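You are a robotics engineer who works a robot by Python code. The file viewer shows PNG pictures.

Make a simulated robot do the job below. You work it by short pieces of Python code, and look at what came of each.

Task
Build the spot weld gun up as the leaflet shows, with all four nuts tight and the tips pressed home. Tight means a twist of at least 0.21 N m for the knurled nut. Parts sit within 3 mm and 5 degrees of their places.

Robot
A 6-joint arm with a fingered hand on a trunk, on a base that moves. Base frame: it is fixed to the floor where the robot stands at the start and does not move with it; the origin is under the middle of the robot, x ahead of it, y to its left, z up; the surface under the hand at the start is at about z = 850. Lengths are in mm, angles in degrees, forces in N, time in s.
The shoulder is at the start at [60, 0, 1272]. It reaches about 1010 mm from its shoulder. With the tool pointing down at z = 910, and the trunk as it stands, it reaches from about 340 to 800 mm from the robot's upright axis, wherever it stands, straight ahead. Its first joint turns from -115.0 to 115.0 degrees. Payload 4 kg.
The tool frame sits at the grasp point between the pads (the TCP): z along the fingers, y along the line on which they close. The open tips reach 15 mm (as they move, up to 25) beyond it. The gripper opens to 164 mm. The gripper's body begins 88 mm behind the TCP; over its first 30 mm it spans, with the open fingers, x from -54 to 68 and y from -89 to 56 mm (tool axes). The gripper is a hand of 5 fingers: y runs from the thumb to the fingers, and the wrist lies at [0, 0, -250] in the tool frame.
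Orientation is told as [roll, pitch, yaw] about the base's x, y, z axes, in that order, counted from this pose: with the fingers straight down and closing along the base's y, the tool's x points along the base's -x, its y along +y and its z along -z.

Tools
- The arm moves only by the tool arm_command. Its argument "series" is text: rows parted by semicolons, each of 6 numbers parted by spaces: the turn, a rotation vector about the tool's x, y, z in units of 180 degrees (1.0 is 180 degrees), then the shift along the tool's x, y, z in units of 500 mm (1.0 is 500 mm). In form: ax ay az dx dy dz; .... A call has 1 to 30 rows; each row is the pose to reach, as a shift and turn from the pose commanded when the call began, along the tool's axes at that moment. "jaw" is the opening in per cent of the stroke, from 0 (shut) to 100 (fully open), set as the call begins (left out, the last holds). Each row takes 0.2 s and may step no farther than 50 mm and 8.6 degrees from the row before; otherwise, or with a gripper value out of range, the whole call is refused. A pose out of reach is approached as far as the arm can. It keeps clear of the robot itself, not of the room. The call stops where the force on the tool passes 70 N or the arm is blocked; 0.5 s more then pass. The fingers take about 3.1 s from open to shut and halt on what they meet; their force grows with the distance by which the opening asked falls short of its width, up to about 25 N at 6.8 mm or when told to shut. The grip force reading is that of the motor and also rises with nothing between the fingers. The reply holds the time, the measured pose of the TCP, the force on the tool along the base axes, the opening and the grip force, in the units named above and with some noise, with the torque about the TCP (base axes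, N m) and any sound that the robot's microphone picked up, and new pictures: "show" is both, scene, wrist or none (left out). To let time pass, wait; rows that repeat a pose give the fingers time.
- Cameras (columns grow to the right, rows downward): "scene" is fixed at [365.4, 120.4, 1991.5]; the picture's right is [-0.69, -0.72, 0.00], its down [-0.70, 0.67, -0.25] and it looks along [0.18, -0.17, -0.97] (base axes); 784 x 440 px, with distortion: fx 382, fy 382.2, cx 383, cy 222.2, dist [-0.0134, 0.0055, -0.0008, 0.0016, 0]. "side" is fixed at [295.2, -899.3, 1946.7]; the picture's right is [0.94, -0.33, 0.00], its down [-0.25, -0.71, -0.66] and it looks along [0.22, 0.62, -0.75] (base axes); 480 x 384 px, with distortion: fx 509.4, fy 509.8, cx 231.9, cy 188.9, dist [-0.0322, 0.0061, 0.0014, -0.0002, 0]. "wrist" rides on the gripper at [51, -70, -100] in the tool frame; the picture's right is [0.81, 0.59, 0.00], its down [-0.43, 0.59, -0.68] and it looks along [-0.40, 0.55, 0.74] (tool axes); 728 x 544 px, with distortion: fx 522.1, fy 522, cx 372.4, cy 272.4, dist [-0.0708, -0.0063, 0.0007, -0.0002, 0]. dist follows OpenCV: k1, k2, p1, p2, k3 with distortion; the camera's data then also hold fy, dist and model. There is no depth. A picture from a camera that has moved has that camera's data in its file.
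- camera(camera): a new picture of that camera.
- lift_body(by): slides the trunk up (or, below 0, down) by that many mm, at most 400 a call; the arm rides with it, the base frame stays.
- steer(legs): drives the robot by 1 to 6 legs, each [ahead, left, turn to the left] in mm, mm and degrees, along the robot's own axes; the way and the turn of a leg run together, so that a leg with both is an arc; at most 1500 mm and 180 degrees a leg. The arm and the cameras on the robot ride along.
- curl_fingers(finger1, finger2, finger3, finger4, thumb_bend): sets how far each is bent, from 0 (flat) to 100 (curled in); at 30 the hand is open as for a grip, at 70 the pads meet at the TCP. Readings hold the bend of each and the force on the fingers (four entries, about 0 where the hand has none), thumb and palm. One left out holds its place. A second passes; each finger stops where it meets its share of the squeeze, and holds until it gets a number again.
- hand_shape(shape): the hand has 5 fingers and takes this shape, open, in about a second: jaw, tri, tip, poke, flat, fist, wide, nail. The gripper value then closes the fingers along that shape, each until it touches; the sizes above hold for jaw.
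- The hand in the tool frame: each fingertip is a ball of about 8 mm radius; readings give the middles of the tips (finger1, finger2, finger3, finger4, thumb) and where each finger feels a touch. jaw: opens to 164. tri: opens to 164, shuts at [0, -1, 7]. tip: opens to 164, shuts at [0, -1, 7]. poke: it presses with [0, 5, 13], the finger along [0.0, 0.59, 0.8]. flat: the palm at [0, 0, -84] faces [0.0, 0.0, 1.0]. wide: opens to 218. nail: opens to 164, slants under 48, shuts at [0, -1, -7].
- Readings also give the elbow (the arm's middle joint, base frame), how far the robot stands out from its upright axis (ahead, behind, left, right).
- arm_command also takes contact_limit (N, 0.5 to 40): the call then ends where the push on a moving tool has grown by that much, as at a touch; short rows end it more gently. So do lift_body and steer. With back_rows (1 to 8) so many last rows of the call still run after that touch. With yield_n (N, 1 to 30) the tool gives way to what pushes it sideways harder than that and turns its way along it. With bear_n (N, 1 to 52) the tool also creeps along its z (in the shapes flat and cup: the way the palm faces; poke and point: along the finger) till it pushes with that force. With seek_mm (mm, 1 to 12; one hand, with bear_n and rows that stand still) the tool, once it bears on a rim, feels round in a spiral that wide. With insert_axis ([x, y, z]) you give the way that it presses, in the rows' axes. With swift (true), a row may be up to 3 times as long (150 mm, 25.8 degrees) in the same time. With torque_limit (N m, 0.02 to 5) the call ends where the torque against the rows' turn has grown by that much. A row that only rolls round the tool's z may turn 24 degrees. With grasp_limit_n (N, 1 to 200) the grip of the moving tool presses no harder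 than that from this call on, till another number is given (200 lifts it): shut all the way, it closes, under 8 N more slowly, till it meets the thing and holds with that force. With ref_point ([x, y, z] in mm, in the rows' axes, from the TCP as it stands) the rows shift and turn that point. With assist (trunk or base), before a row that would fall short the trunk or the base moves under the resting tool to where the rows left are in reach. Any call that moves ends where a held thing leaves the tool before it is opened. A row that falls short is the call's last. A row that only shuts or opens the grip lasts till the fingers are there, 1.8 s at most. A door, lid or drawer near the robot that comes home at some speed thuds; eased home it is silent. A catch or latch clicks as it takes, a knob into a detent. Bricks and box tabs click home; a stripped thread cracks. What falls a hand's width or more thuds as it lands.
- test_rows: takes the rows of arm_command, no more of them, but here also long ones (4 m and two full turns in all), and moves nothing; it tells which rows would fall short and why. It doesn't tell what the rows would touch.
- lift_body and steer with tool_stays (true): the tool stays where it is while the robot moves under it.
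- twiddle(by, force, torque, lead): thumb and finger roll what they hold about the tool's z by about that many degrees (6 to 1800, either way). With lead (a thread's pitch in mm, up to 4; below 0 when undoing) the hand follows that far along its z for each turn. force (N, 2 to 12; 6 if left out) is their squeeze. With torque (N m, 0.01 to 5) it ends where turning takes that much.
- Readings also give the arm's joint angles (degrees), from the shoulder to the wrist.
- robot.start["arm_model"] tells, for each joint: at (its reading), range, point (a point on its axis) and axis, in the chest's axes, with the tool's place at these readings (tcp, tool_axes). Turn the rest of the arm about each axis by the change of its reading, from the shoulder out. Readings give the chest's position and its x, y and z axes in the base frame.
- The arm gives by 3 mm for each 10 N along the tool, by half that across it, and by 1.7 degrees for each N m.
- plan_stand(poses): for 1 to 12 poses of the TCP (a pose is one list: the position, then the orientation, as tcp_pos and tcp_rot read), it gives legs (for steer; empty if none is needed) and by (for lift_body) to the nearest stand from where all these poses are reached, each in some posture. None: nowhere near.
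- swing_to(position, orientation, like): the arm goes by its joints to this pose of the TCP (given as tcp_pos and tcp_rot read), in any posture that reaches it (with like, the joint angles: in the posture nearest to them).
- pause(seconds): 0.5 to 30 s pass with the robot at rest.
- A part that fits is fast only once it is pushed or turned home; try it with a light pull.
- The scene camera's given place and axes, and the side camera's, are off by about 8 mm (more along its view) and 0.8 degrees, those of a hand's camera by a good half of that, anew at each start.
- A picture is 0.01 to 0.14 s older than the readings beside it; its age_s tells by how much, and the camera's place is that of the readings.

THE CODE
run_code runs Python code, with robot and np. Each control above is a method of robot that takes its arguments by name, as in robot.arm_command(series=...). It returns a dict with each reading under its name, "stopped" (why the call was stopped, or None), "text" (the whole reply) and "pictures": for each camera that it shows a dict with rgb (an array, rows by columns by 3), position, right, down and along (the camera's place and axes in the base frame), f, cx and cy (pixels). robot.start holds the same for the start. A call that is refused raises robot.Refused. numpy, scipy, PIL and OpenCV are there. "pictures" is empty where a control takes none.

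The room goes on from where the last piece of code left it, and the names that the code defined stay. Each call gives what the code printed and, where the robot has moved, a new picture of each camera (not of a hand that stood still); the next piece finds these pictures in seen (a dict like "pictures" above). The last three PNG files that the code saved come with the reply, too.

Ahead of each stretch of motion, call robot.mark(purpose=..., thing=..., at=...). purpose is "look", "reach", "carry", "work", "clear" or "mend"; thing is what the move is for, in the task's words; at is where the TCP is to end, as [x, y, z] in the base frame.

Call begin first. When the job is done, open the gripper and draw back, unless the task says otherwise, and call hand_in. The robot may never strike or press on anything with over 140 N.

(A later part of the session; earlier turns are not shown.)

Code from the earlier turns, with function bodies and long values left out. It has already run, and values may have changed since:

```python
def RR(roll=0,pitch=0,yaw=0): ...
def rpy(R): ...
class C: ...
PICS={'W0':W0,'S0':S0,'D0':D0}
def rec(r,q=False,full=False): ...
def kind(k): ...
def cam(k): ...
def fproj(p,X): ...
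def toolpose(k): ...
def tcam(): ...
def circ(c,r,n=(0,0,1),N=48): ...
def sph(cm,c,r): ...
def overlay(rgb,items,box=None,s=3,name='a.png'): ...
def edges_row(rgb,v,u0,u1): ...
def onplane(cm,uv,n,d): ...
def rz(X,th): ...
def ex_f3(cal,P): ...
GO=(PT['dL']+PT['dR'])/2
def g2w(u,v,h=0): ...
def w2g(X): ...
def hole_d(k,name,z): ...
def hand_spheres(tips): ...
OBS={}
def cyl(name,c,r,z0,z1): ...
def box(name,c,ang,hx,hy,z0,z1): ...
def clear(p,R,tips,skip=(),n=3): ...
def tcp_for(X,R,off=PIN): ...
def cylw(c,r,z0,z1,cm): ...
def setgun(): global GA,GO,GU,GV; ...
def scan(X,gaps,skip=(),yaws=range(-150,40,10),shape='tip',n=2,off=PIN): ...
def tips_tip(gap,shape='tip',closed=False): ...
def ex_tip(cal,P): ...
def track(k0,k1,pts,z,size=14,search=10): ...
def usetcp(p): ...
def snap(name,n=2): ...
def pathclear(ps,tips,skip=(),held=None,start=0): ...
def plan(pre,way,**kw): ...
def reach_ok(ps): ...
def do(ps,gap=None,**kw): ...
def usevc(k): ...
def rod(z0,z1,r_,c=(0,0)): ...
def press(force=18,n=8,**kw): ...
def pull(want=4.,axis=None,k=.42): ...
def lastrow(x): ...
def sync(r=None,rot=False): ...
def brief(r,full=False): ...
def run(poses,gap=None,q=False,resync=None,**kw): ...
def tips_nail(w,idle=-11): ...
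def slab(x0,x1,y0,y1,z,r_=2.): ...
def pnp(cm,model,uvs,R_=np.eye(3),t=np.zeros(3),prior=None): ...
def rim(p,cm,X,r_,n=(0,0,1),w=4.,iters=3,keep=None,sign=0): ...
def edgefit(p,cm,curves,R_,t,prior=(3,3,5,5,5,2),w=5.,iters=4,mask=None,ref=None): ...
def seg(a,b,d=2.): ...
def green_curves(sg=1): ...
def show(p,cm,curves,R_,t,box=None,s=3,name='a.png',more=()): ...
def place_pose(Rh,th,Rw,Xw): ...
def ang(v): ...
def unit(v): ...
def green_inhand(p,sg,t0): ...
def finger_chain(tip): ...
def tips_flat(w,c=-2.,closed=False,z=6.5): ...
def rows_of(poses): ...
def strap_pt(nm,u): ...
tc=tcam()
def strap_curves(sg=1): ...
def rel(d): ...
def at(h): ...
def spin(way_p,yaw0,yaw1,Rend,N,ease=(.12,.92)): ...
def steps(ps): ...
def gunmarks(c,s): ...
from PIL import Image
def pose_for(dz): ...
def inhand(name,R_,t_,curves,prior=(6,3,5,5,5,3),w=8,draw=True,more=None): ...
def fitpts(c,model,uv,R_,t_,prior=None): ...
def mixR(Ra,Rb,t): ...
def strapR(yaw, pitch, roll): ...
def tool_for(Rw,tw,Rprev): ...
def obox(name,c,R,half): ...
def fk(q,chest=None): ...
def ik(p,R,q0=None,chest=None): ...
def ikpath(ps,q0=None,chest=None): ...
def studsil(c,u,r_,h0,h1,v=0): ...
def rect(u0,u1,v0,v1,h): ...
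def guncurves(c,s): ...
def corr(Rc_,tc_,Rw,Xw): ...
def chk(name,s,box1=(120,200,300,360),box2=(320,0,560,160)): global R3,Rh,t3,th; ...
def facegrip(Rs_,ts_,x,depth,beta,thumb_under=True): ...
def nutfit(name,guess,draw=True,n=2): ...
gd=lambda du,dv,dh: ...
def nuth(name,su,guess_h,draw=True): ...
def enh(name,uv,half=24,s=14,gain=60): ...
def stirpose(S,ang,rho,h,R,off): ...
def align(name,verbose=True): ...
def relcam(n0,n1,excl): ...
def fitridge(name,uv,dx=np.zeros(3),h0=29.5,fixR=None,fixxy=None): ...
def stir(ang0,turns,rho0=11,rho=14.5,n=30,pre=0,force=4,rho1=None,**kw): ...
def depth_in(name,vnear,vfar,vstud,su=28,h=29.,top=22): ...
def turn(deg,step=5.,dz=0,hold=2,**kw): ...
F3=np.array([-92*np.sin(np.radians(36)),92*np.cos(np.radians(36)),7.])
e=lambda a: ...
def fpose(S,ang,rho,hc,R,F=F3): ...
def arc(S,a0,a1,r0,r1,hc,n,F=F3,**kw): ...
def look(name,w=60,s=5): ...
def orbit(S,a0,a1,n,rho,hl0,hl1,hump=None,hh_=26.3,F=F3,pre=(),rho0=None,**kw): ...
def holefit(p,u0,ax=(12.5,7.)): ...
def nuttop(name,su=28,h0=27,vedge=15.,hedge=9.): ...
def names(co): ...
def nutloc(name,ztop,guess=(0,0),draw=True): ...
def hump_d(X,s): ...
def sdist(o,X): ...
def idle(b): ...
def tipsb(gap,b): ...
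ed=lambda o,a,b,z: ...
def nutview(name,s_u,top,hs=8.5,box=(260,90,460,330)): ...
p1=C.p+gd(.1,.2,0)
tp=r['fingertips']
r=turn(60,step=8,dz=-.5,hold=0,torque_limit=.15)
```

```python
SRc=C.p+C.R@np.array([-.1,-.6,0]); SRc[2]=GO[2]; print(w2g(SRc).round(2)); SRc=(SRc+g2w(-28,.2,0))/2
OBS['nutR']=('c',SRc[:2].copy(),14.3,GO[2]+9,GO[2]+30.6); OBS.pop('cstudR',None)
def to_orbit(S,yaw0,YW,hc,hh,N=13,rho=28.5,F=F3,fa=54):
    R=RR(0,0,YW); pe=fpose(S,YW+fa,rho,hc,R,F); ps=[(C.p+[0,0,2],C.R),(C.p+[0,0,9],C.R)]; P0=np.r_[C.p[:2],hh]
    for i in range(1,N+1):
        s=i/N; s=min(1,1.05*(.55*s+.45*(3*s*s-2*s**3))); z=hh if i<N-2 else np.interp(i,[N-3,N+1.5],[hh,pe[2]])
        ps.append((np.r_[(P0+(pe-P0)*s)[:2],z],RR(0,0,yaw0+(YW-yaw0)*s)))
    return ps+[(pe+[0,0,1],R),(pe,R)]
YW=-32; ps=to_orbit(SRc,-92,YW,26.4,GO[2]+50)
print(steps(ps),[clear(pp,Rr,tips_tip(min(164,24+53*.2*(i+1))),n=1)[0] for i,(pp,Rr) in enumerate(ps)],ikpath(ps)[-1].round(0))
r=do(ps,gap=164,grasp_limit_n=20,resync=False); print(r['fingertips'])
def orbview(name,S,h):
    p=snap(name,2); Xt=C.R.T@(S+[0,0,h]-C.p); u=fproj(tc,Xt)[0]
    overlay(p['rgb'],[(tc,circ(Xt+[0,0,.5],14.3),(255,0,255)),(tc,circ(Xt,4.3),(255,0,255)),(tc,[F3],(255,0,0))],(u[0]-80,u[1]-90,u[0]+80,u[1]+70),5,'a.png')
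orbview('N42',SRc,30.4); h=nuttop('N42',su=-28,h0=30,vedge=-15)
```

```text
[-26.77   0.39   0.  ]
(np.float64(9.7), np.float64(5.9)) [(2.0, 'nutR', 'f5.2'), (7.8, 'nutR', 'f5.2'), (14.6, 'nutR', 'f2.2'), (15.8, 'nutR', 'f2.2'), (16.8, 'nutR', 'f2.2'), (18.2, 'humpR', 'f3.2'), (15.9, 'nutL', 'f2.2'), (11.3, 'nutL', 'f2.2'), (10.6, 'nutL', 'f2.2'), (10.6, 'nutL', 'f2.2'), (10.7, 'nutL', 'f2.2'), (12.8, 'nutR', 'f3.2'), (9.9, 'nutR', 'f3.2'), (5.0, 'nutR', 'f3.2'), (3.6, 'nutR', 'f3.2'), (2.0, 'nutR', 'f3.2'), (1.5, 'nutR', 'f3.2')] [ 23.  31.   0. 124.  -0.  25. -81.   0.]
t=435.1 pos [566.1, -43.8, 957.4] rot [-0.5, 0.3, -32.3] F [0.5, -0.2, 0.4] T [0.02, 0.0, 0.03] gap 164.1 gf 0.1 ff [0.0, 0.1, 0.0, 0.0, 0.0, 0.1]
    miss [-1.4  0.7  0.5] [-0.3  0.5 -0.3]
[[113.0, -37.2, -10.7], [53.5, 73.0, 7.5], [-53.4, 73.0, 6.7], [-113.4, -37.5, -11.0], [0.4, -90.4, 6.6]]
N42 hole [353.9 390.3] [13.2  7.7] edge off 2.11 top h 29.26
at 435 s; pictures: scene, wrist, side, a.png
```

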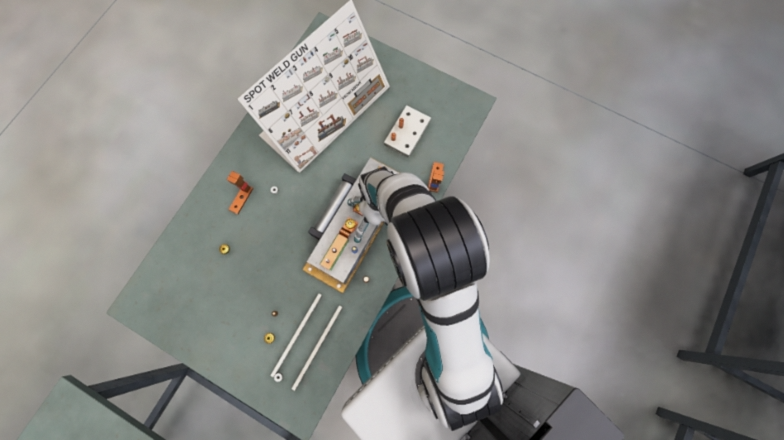

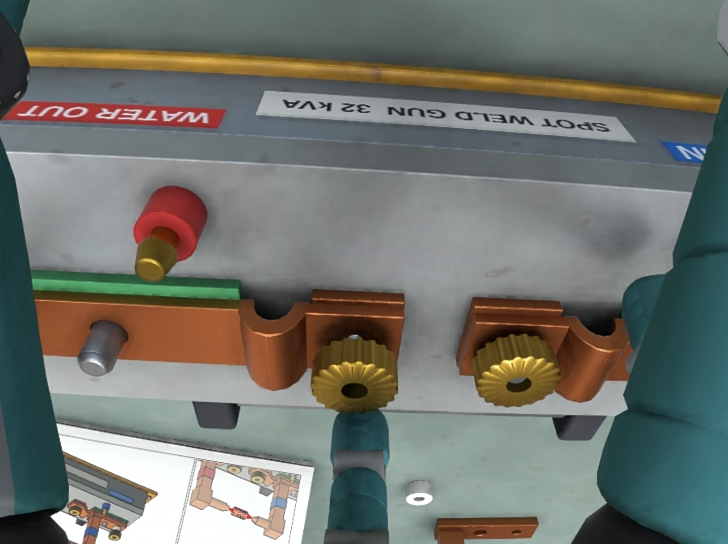

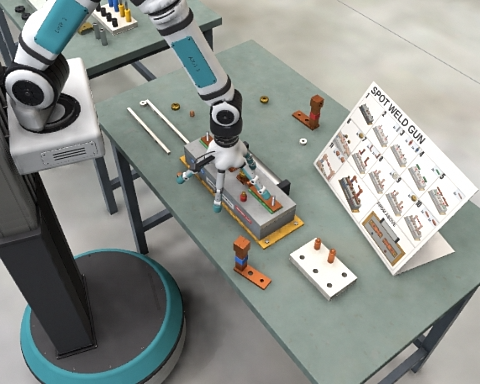

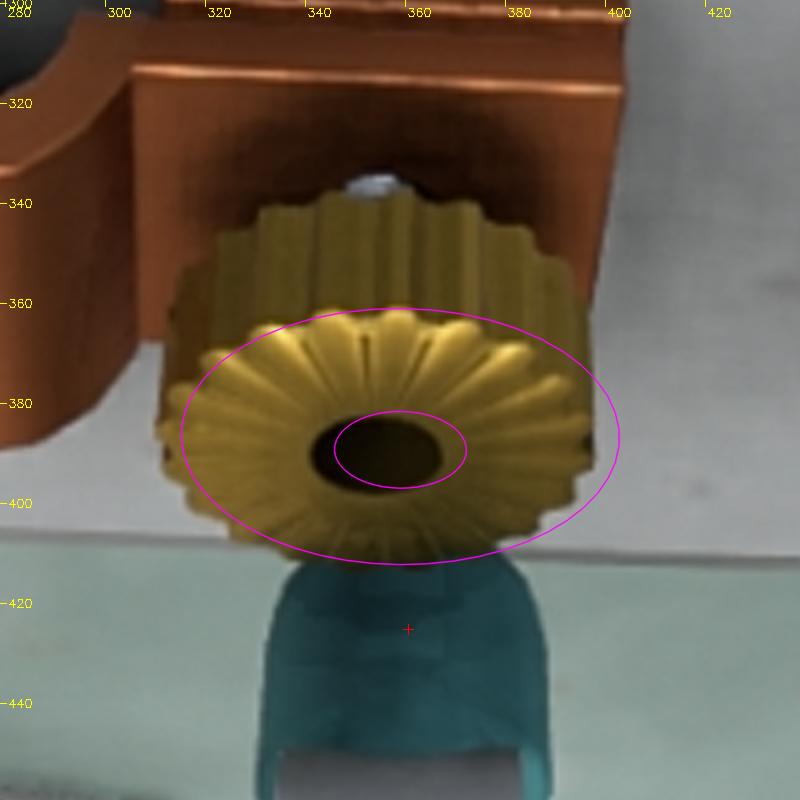

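```python
nuttop('N42',su=28,h0=24,vedge=-15)
SRc=SRc+gd(-.8,0,0); A0=YW+54; R=C.R
pre=[(fpose(SRc,A0-3,21,26.3,R),R),(fpose(SRc,A0-15,14.5,26,R),R)]
r=orbit(SRc,A0-15,A0-720,28,12.5,25.8,24,hump=287.2,pre=pre); h1=nuttop(snap('N43') and 'N43',su=-28,h0=27.5,vedge=-15)
r=orbit(SRc,A0,A0-720,30,12.5,24,22,hump=287.2); h2=nuttop(snap('N44') and 'N44',su=-28,h0=25.5,vedge=-15); nuttop('N44',su=28,h0=24,vedge=-15)
orbview('N44',SRc,h2+1)
```

```text
N42 hole [518.4 384.2] [12.6  7.4] edge off 3.3 top h 23.74
t=441.6 pos [554.0, -50.0, 955.4] rot [-0.4, 0.2, -32.0] F [4.2, 3.2, 2.5] T [0.09, -0.16, 0.16] gap 164.1 gf 0.0 ff [0.0, 0.0, 4.5, 0.0, 0.0, 0.0]
    touch : [None, None, [-52.2, 74.5, 3.1], None, None]
    miss [1.1 1.3 0.9] [-0.2  0.4  0. ]
N43 hole [358.3 413.8] [12.6  6.7] edge off 1.25 top h 27.96
t=448.1 pos [553.1, -51.1, 953.4] rot [-0.4, 0.2, -32.1] F [3.0, 2.5, 1.4] T [0.05, -0.04, 0.11] gap 164.1 gf 0.1 ff [0.0, 0.0, 3.3, 0.0, 0.0, 0.0]
    touch : [None, None, [-54.2, 74.4, 2.3], None, None]
    miss [0.2 0.2 0.9] [-0.2  0.4 -0.1]
N44 hole [359.9 416.5] [12.5  6.7] edge off 0.15 top h 26.72
N44 hole [517.  416.3] [11.9  6.6] edge off 1.65 top h 23.78
at 448 s; pictures: scene, wrist, side, a.png
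```

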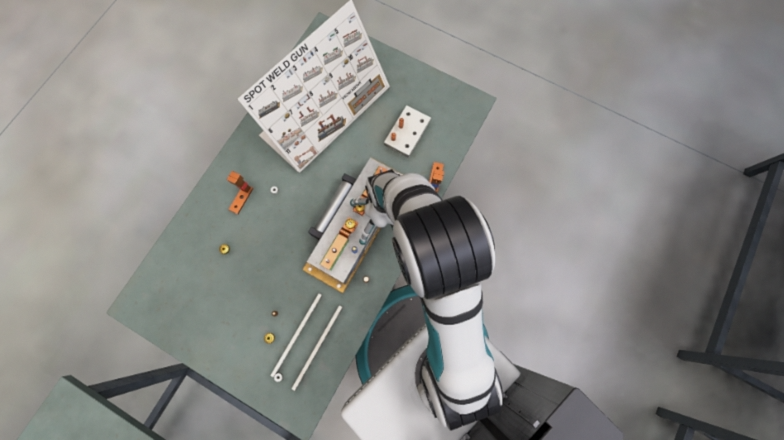

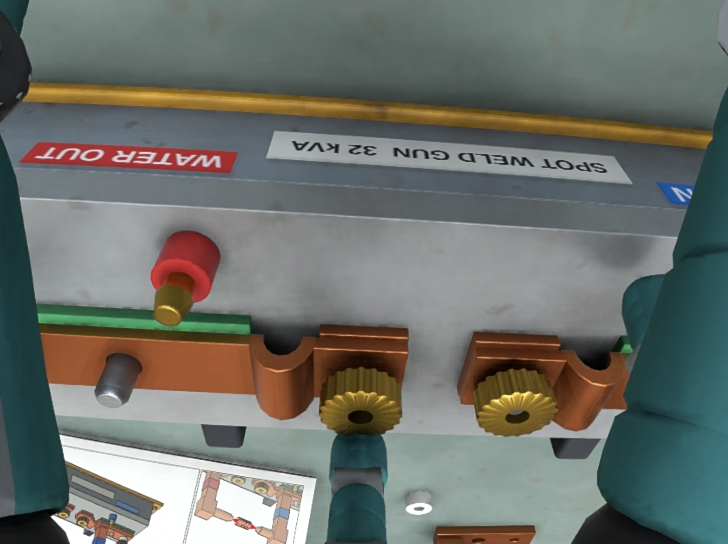

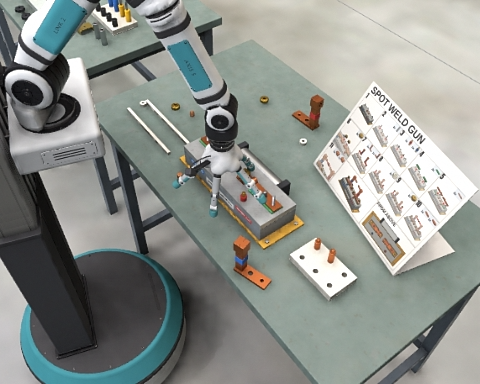

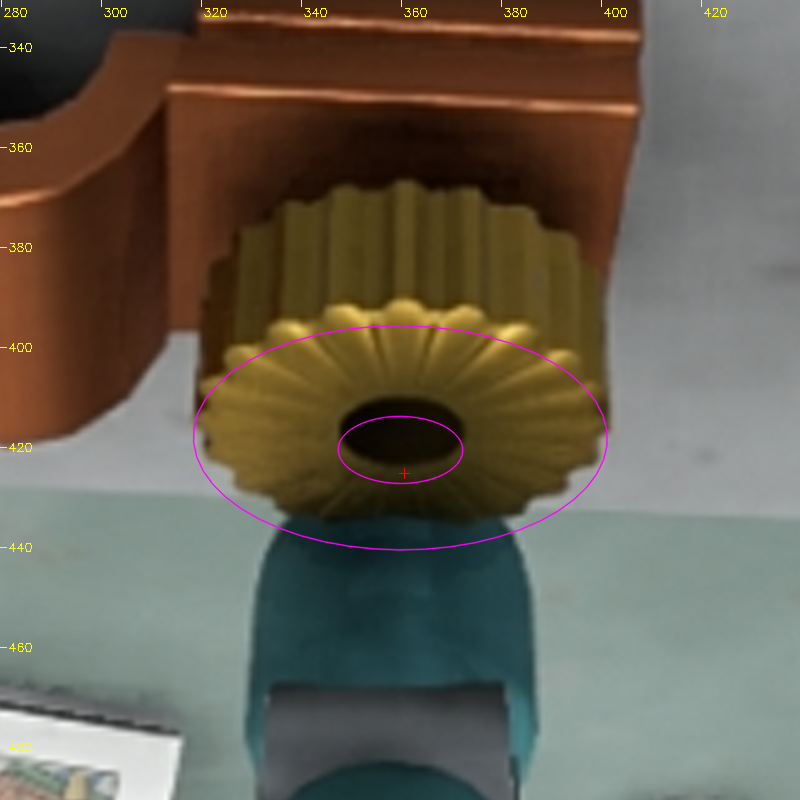

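```python
r=orbit(SRc,A0,A0-720,30,9.5,22.5,21.5,hump=287.2,rho0=12.5,contact_limit=20); h2=nuttop(snap('N45') and 'N45',su=-28,h0=25,vedge=-15)
orbview('N45',SRc,h2+.5)
```

```text
t=454.6 pos [550.9, -51.7, 953.1] rot [-0.3, 0.1, -32.3] F [4.7, 2.5, 0.8] T [0.08, -0.14, 0.08] gap 164.1 gf 0.0 ff [0.0, 0.1, 4.9, 0.0, 0.0, 0.1]
    touch : [None, None, [-54.4, 78.1, 2.8], None, None]
    miss [0.7 0.7 1.1] [-0.2  0.2 -0.3]
N45 hole [359.8 418.6] [12.3  6.6] edge off 1.78 top h 25.36
at 455 s; pictures: scene, wrist, side, a.png
```

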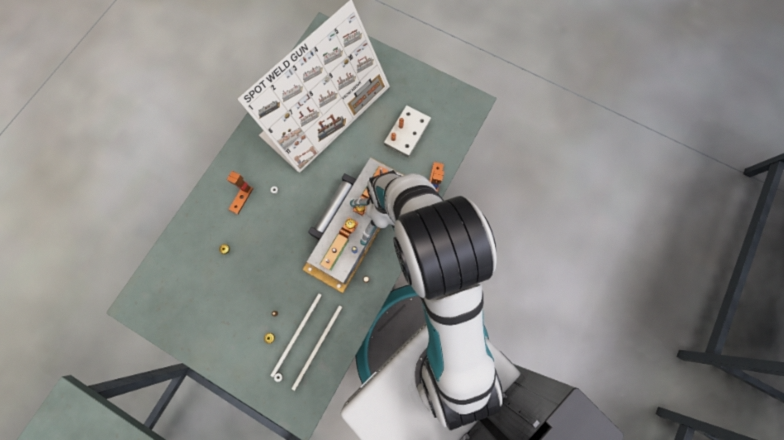

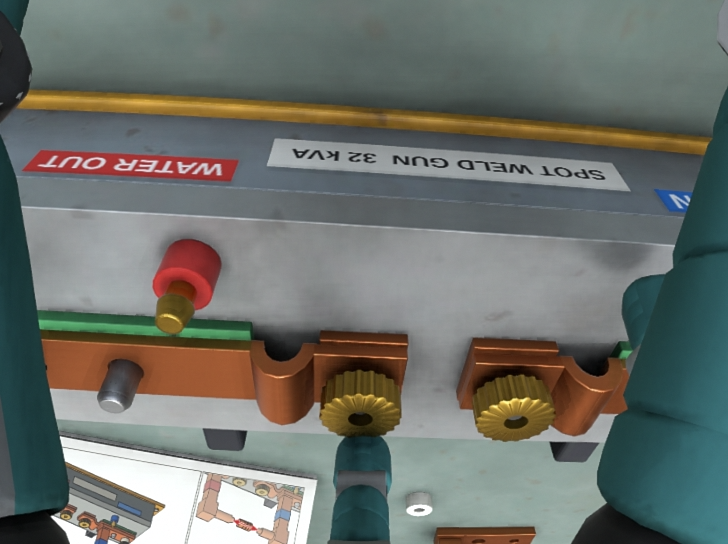

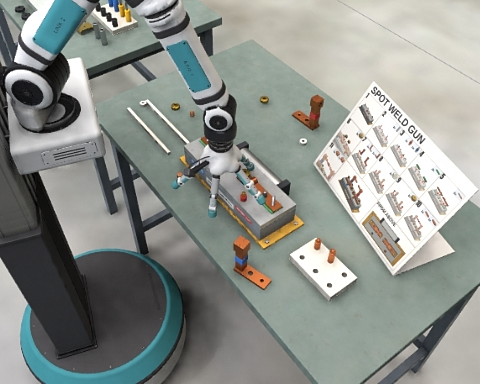

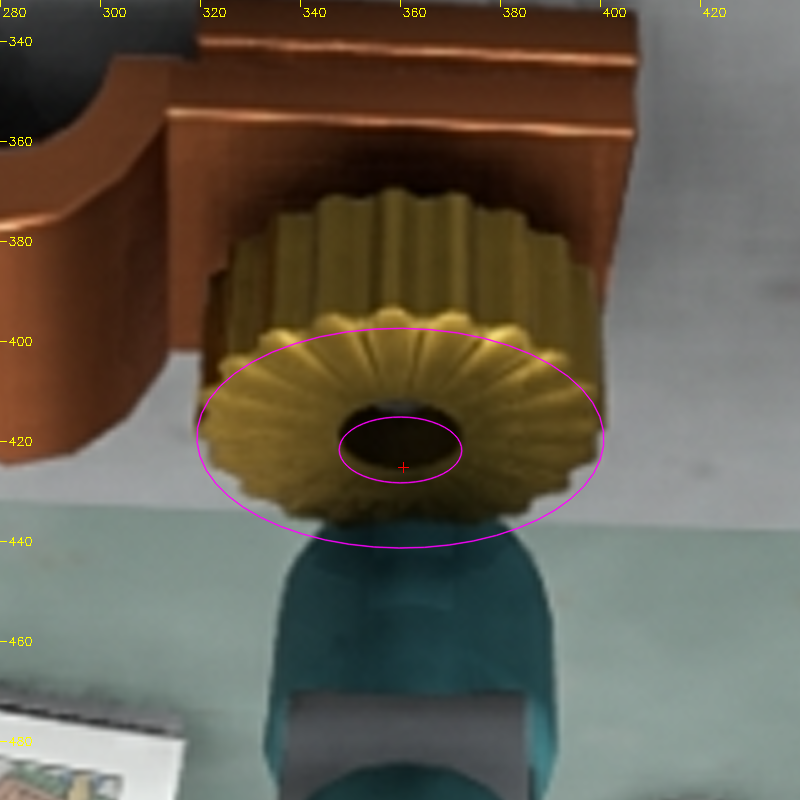

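```python
r=orbit(SRc,A0,A0-1080,30,10.5,21.5,21,hump=287.2,rho0=9.5,contact_limit=14); print(r['fingertips'][2])
def nut_torque(r,S):
    F=np.array(r['ft_force']); d=np.array(r['tcp_pos'])-S; return r['torque'][2]+(d[0]*F[1]-d[1]*F[0])/1000
print('torque on nut',nut_torque(r,SRc)); snap('N46')
try: h2=nuttop('N46',su=-28,h0=24.5,vedge=-15)
except Exception as ex: print(ex)
orbview('N46',SRc,24.4)
```

```text
t=459.9 pos [537.5, -55.6, 960.2] rot [1.6, -2.5, -33.7] F [0.2, -3.1, 6.8] T [0.22, -0.57, -0.27] gap 163.1 gf 0.0 ff [0.1, 0.0, 7.5, 0.1, 0.0, 0.0]
   STOPPED: stopped in row 18: the force on the tool changed by as much as was asked; the commanded pose now lies on the row's line, as far along as the tool got
    touch : [None, None, [-49.8, 70.3, 16.0], None, None]
    miss [-13.6  -3.6   8.7] [-0.  -3.  -1.7]
[-45.3, 67.4, 9.9]
torque on nut 0.013193618364102822
N46 hole [383.  390.3] [2.6 2.6] edge off -0.27 top h 17.5
at 460 s; pictures: scene, wrist, side, a.png
```

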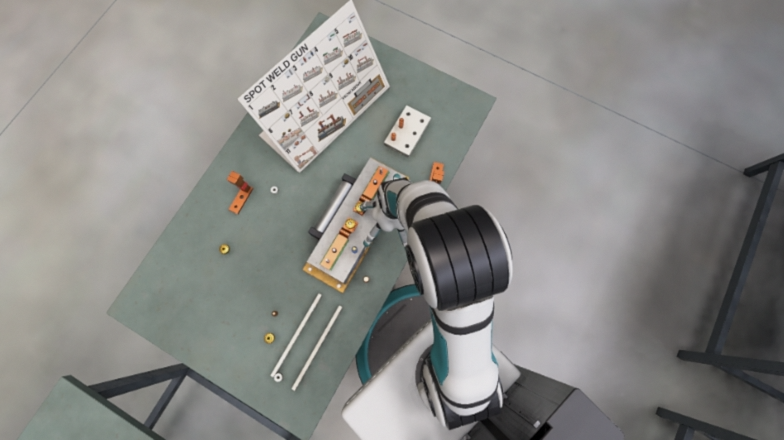

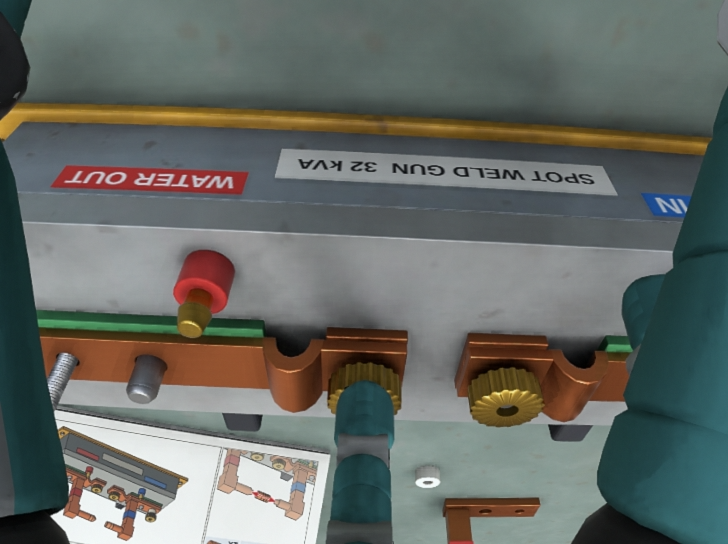

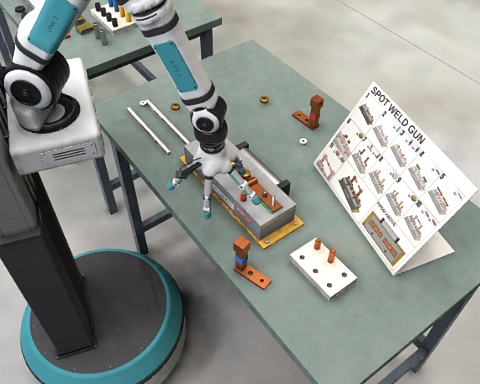

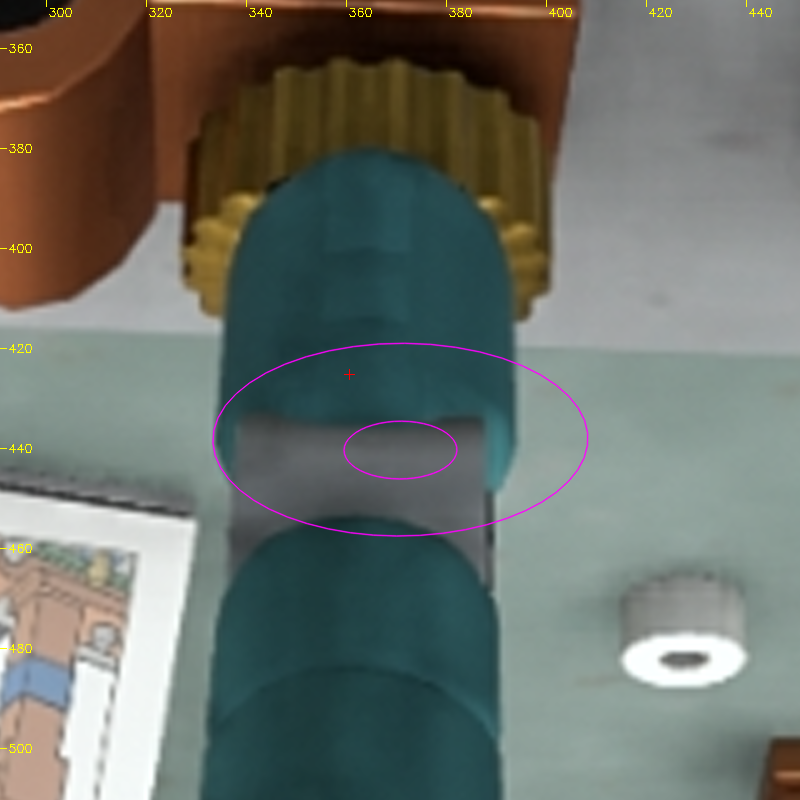

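```python
print(C.last['text']); print(C.p,rpy(C.R))
r=run([(C.p+[0,0,5],C.R),(C.p+[0,0,10],C.R)+()][:2],resync=False)
print(C.p)
snap('N47'); Image.fromarray(PICS['N47']['rgb']).save('a.png')
```

```text
t: 459.9
tcp_pos: [537.5, -55.6, 960.2]
tcp_rot: [1.6, -2.5, -33.7]
ft_force: [0.2, -3.1, 6.8]
torque: [0.22, -0.57, -0.27]
finger_gap: 163.1
gripper_force: 0.0
shape: tip
bend: [0.0, 30.0, 34.0, 0.0, 30.0]
finger forces: [0.1, 0.0, 7.5, 0.1, 0.0, 0.0]
fingertips: [[113.0, -37.2, -10.7], [53.5, 73.0, 7.5], [-45.3, 67.4, 9.9], [-113.4, -37.5, -11.0], [0.4, -90.4, 6.6]]
touch: [-, -, [-49.8, 70.3, 16.0], -, -]
joint angles: [26.9, 26.8, 0.0, 130.5, 4.2, 20.0, -87.2]
elbow: [354.9, 29.1, 1569.6]
joints allow a turn about the tool's z of: [260.0, -80.0]
trunk travel left (down, up): [-800.0, 190.0]
robot x, y, heading: [121.2, 118.1, -0.1]
stands out: [506.0, 347.0, 308.0, 308.0]
chest position: [121.8, 119.7, 1272.4]
chest axes: [[1.0, 0.0, -0.0008], [0.0, 1.0, 0.0001], [0.0008, -0.0001, 1.0]]
stopped in row 18: the force on the tool changed by as much as was asked; the commanded pose now lies on the row's line, as far along as the tool got
[534.12 -62.88 953.94] [  0.   0. -32.]
t=460.8 pos [536.4, -54.1, 968.5] rot [1.0, -1.6, -33.1] F [0.4, 0.0, -0.3] T [0.0, 0.01, -0.03] gap 163.8 gf 0.0 ff [0.0, 0.0, 0.0, 0.0, 0.1, 0.0]
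    miss [2.3 8.8 4.6] [-0.  -1.9 -1.1]
[534.12 -62.88 963.94]
at 461 s; pictures: scene, wrist, side, a.png
```

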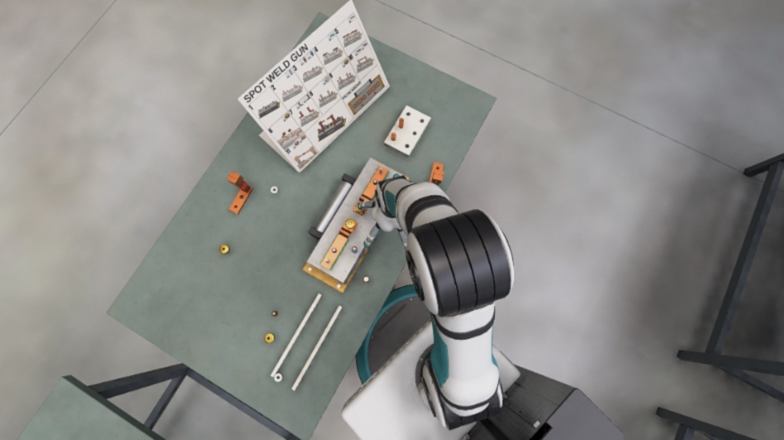

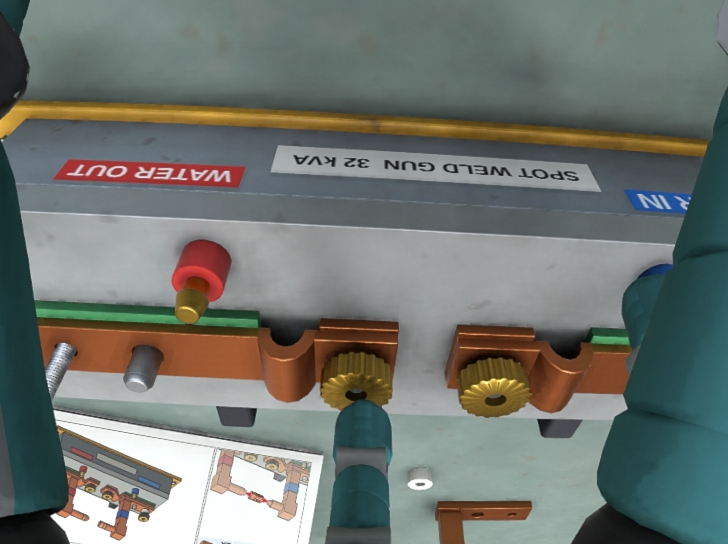

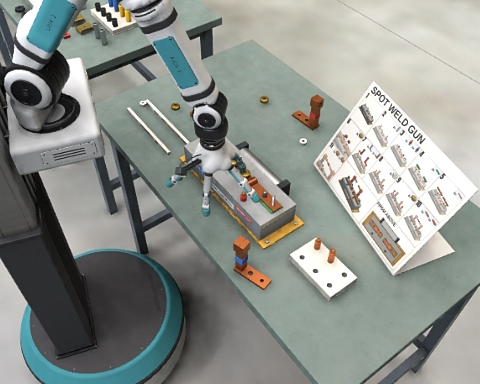

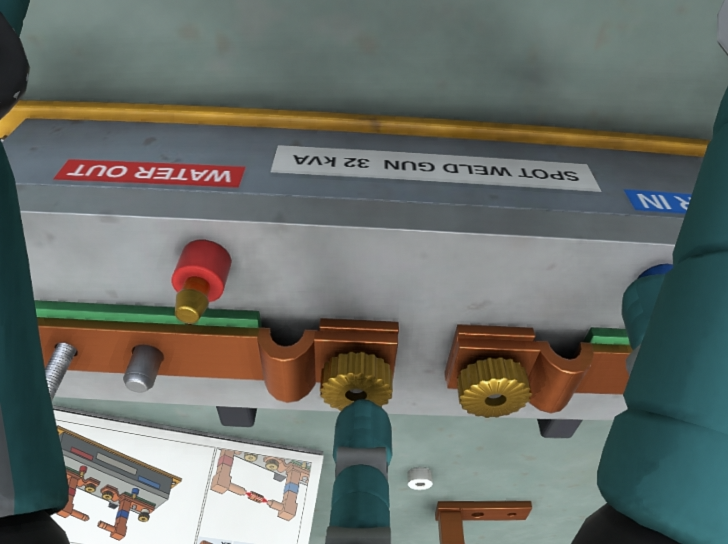

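```python
sync(rot=True); snap('N47',4)
nuttop('N47',su=-28,h0=24.5,vedge=-15); nuttop('N47',su=28,h0=24,vedge=-15)
Image.fromarray(np.hstack([enh('N47',(356,388),36,9,110),enh('N47',(494,393),36,9,110)])).save('a.png')
```

```text
N47 hole [355.5 394.6] [11.   5.6] edge off 2.34 top h 24.4
N47 hole [495.2 399.5] [10.6  5.8] edge off 3.53 top h 23.8
at 461 s; pictures: a.png
```

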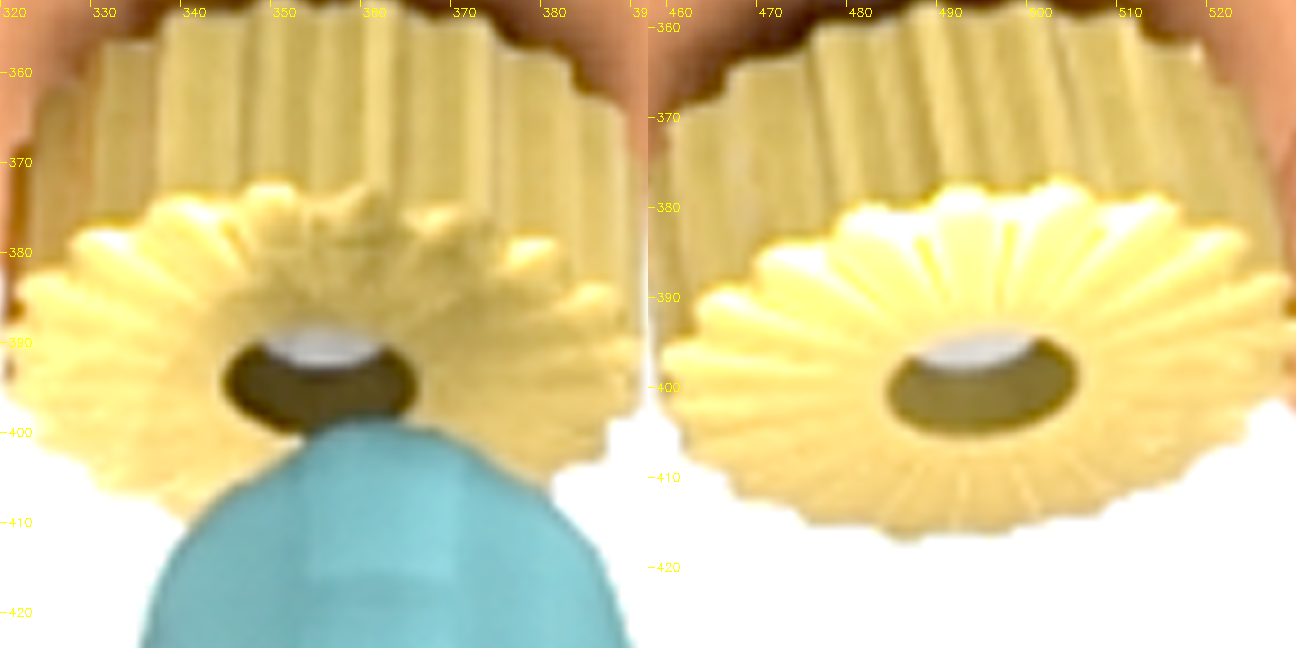

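```python
OBS['nutR']=('c',SRc[:2].copy(),14.3,GO[2]+9,GO[2]+24.4)
def to_grip(S,YW,hend,hh,N=12,drop=(14,8)):
    R=RR(0,0,YW); pe=S+[0,0,hend]-R@np.array([0,-.3,0]); P0=C.p.copy(); ps=[]
    for i in range(1,N+1):
        s=i/N; s=.7*s+.3*(3*s*s-2*s**3); s=min(1,s*1.04)
        ps.append((np.r_[(P0+(pe-P0)*s)[:2],min(hh,P0[2]+4*i)],mixR(C.R,R,s)))
    return ps+[(pe+[0,0,z],R) for z in drop],pe
ps,pe=to_grip(SRc,-66,27.3,GO[2]+48)
print(steps(ps),[clear(pp,Rr,tips_tip(max(34,164-53*.2*(i+.5))),n=1)[0] for i,(pp,Rr) in enumerate(ps)])
robot.mark(purpose='work',thing='knurled nut (right centre stud)',at=[float(x) for x in pe])
r=do(ps,gap=33,resync=False); print(r['fingertips'])
X=nutloc('N48',r['tcp_pos'][2]-GO[2]-24.4)
```

```text
(np.float64(9.6), np.float64(3.3)) [(11.1, 'nutR', 'f3.2'), (10.8, 'nutR', 'f3.2'), (10.5, 'nutR', 'f3.2'), (10.1, 'nutR', 'f3.2'), (10.1, 'nutR', 'f3.2'), (8.8, 'nutL', 'f2.2'), (8.7, 'nutL', 'f2.2'), (9.2, 'nutL', 'f2.2'), (12.4, 'nutL', 'f2.2'), (15.8, 'nutR', 'f3.2'), (16.3, 'studR', 'f4.2'), (13.9, 'nutR', 'f5.2'), (6.2, 'nutR', 'f5.2'), (2.8, 'nutR', 'f5.2')]
t=464.1 pos [627.3, -20.4, 958.6] rot [-0.1, -0.2, -65.8] F [0.9, 0.2, 0.2] T [-0.01, 0.02, 0.01] gap 33.2 gf 0.1 ff [0.1, 0.0, 0.0, 0.1, 0.1, 0.1]
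    miss [ 0.4  1.  -0.2] [-0.2  0.   0.2]
[[109.9, -36.0, -8.4], [12.1, 16.2, 5.3], [-12.3, 16.1, 4.7], [-108.8, -34.7, -8.0], [0.5, -22.4, 4.9]]
hole [353.9 217.2] [17.2 13.9] tool [-0.   -0.18 10.72]
at 464 s; pictures: scene, wrist, side, a.png
```

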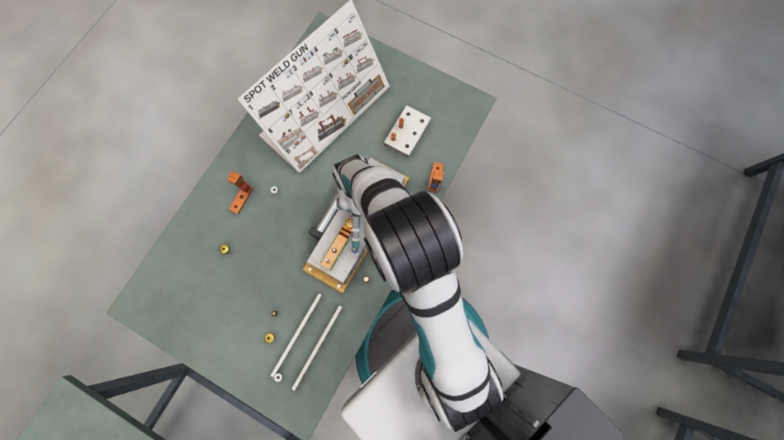

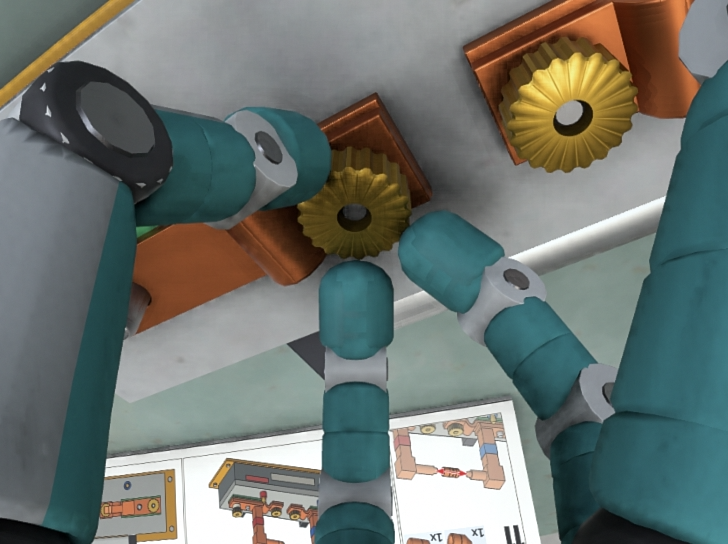

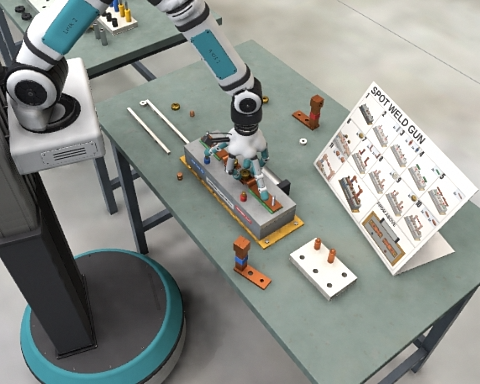

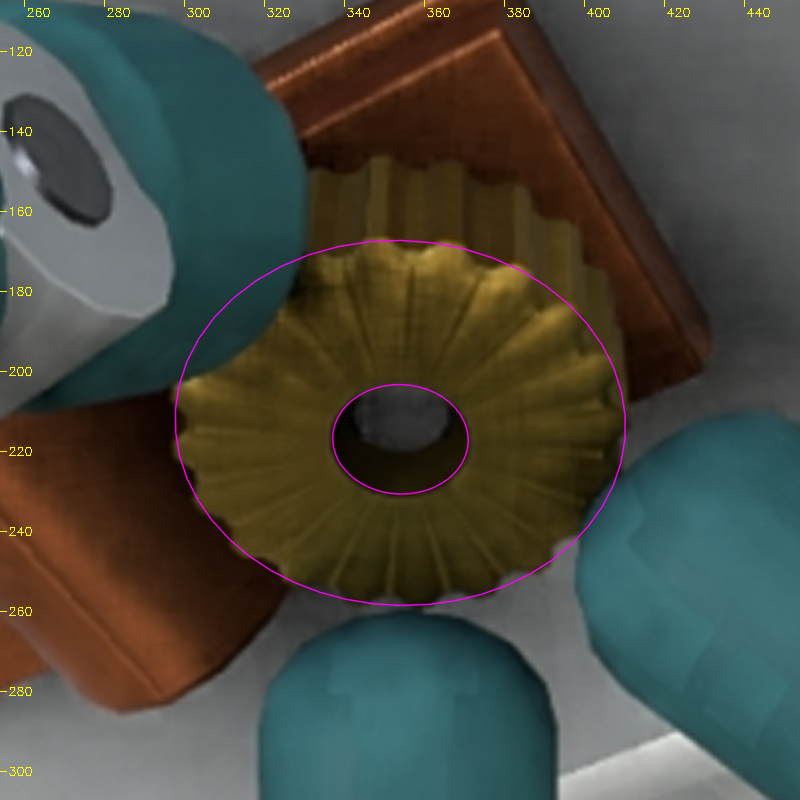

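```python
r=run([(pe+[0,0,6],C.R),(pe+[0,0,3],C.R),(pe+[0,0,0],C.R)],contact_limit=4,resync=False)
r=run([(C.p,C.R)]*2,gap=0,grasp_limit_n=25,resync=False); print(r.get('touch'),r['bend'])
p=snap('N49',2)
r=turn(22,step=3.7,hold=0,torque_limit=.29); print(r['fingertips'],r['bend'])
p=snap('N50',2)
Image.fromarray(np.hstack([overlay(PICS[k]['rgb'],[],(260,130,460,330),3.5,None) for k in('N49','N50')])).save('a.png')
```

```text
t=465.1 pos [627.1, -20.3, 949.5] rot [-0.1, -0.2, -65.8] F [0.1, 0.2, 0.6] T [-0.01, 0.03, 0.0] gap 34.3 gf 0.1 ff [0.2, 0.1, 0.0, 0.1, 0.0, 0.0]
    miss [ 0.2  1.1 -1.3] [-0.2  0.   0.2]
t=466.8 pos [626.0, -19.4, 951.3] rot [-0.4, 0.5, -66.2] F [-0.2, 0.8, 0.3] T [0.3, 0.25, 0.05] gap 24.4 gf 23.0 ff [2.9, 13.5, 13.1, 0.0, 21.3, 0.0]
    mean force : [-0.44, 0.02, 0.23]
    touch : [[112.6, -32.3, -0.8], [6.9, 10.9, 6.7], [-7.6, 10.5, 5.6], None, [0.8, -13.0, 4.9]]
    miss [-0.9  2.   0.5] [ 0.3  0.6 -0.2]
[[112.6, -32.3, -0.8], [6.9, 10.9, 6.7], [-7.6, 10.5, 5.6], None, [0.8, -13.0, 4.9]] [14.0, 65.0, 65.0, 18.0, 64.0]
t=468.5 pos [626.2, -19.7, 951.3] rot [0.1, -0.3, -88.0] F [0.6, 0.7, -0.9] T [-0.04, -0.01, 0.16] gap 24.3 gf 25.0 ff [0.0, 14.4, 19.2, 0.1, 21.2, 0.0]
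    touch : [None, [7.5, 11.1, 6.4], [-8.3, 13.5, 7.0], None, [-0.1, -12.8, 6.1]]
    miss [-0.7  1.7  0.5] [-0.3 -0.1  0. ]
[[99.8, -32.9, 0.3], [11.9, 14.3, 5.4], [-9.3, 15.8, 4.7], [-89.1, -28.8, 5.2], [0.2, -18.2, 6.7]] [17.0, 65.0, 66.0, 27.0, 64.0]
at 468 s; pictures: scene, wrist, side, a.png
```

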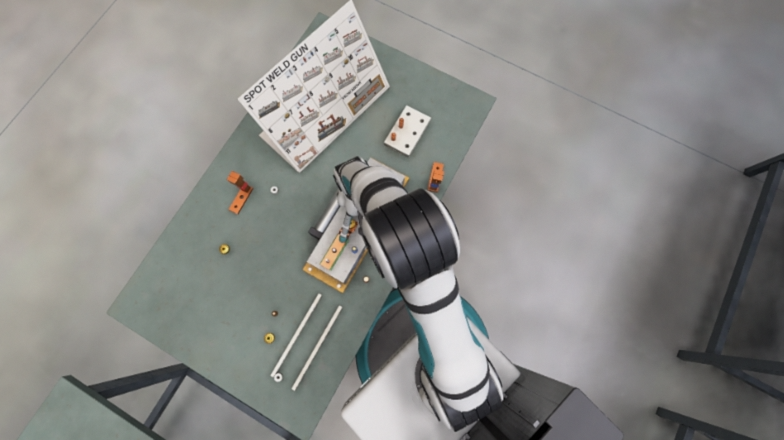

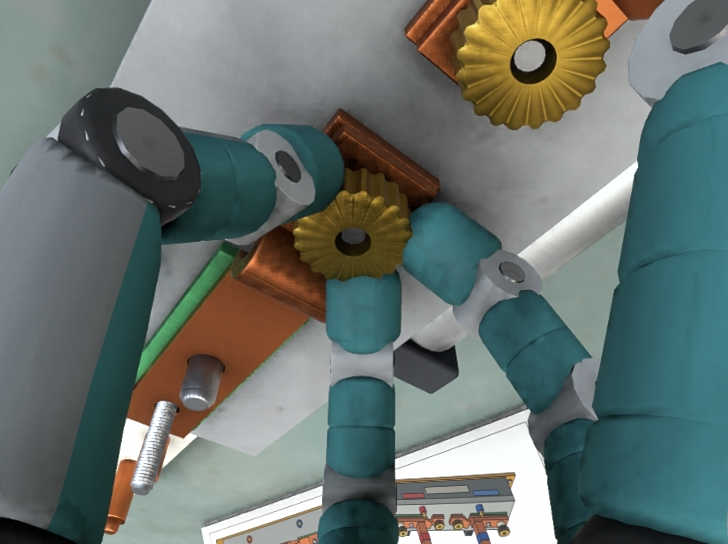

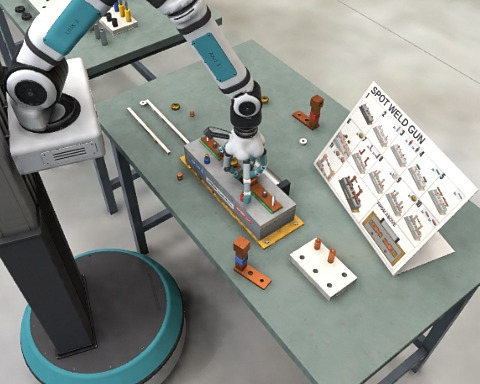

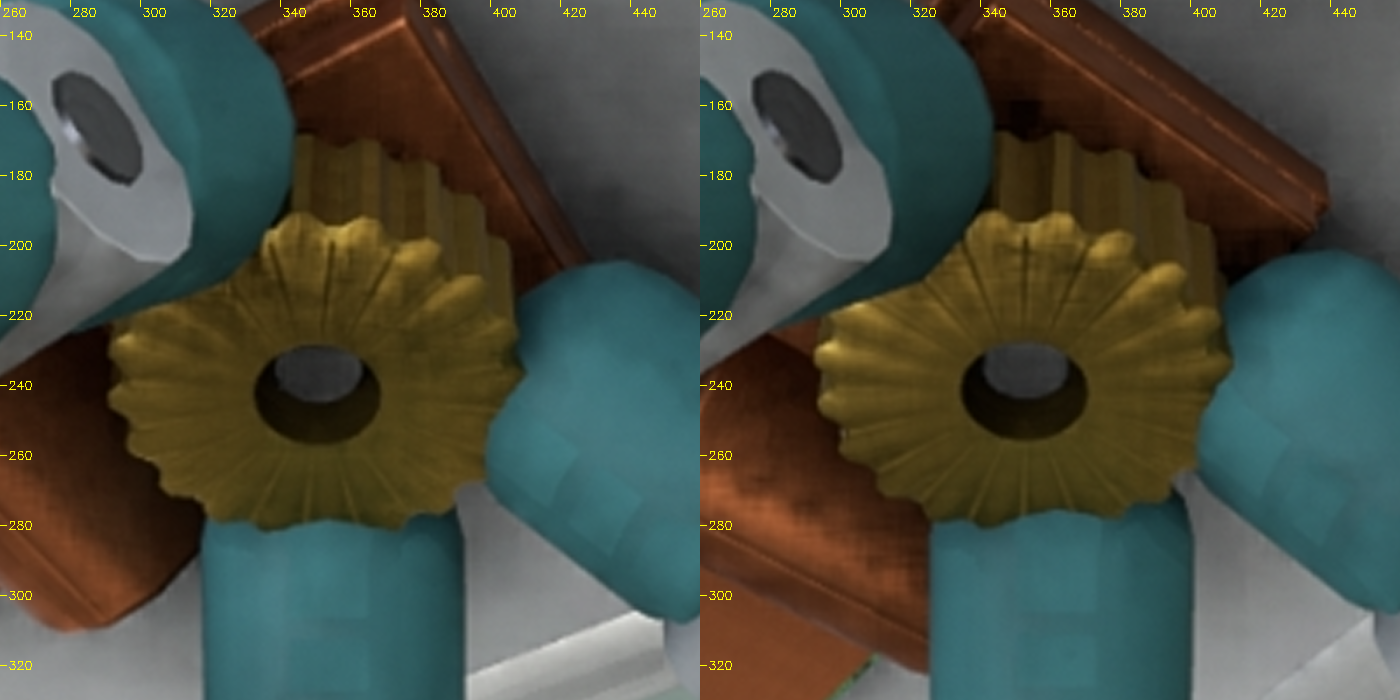

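```python
P=np.r_[C.p[:2],GO[2]]
ps=[(P+[0,0,h],RR(0,0,y)) for h,y in((28,-83),(31,-80),(39,-74),(45,-66),(47,-58),(47,-50),(44,-43),(38,-37),(32,-33),(28.6,-32))]
print(steps(ps),[clear(pp,Rr,tipsb(31,b),n=1)[0] for (pp,Rr),b in zip(ps,(22,18,14,10,6,3,0,0,0,0))])
r=run(ps,gap=31,resync=False); print(r['fingertips'],r.get('touch'))
X=nutloc('N51',r['tcp_pos'][2]-GO[2]-24.4)
```

```text
(np.float64(8.0), np.float64(8.0)) [(-1.6, 'humpR', 'f3.2'), (0.4, 'nutR', 'f5.2'), (3.5, 'nutR', 'f5.2'), (8.2, 'nutR', 'f5.2'), (3.1, 'studR', 'f4.2'), (5.7, 'studR', 'f4.2'), (7.4, 'nutR', 'f5.2'), (2.9, 'nutR', 'f5.2'), (0.5, 'nutR', 'f5.2'), (-0.1, 'humpR', 'f5.2')]
t=470.9 pos [626.1, -21.2, 952.1] rot [-0.2, 0.0, -32.2] F [-0.4, 0.2, -0.2] T [0.0, 0.02, -0.01] gap 32.3 gf 0.1 ff [0.1, 0.0, 0.0, 0.1, 0.0, 0.0]
    miss [-0.8  0.2  0. ] [-0.2  0.1 -0.2]
[[111.2, -36.8, -9.0], [13.5, 19.0, 5.7], [-12.6, 18.8, 5.5], [-111.7, -35.7, -10.6], [0.6, -23.1, 5.9]] None
hole [352.3 236. ] [18.  13.9] tool [-0.77  0.4   4.22]
at 471 s; pictures: scene, wrist, side, a.png
```

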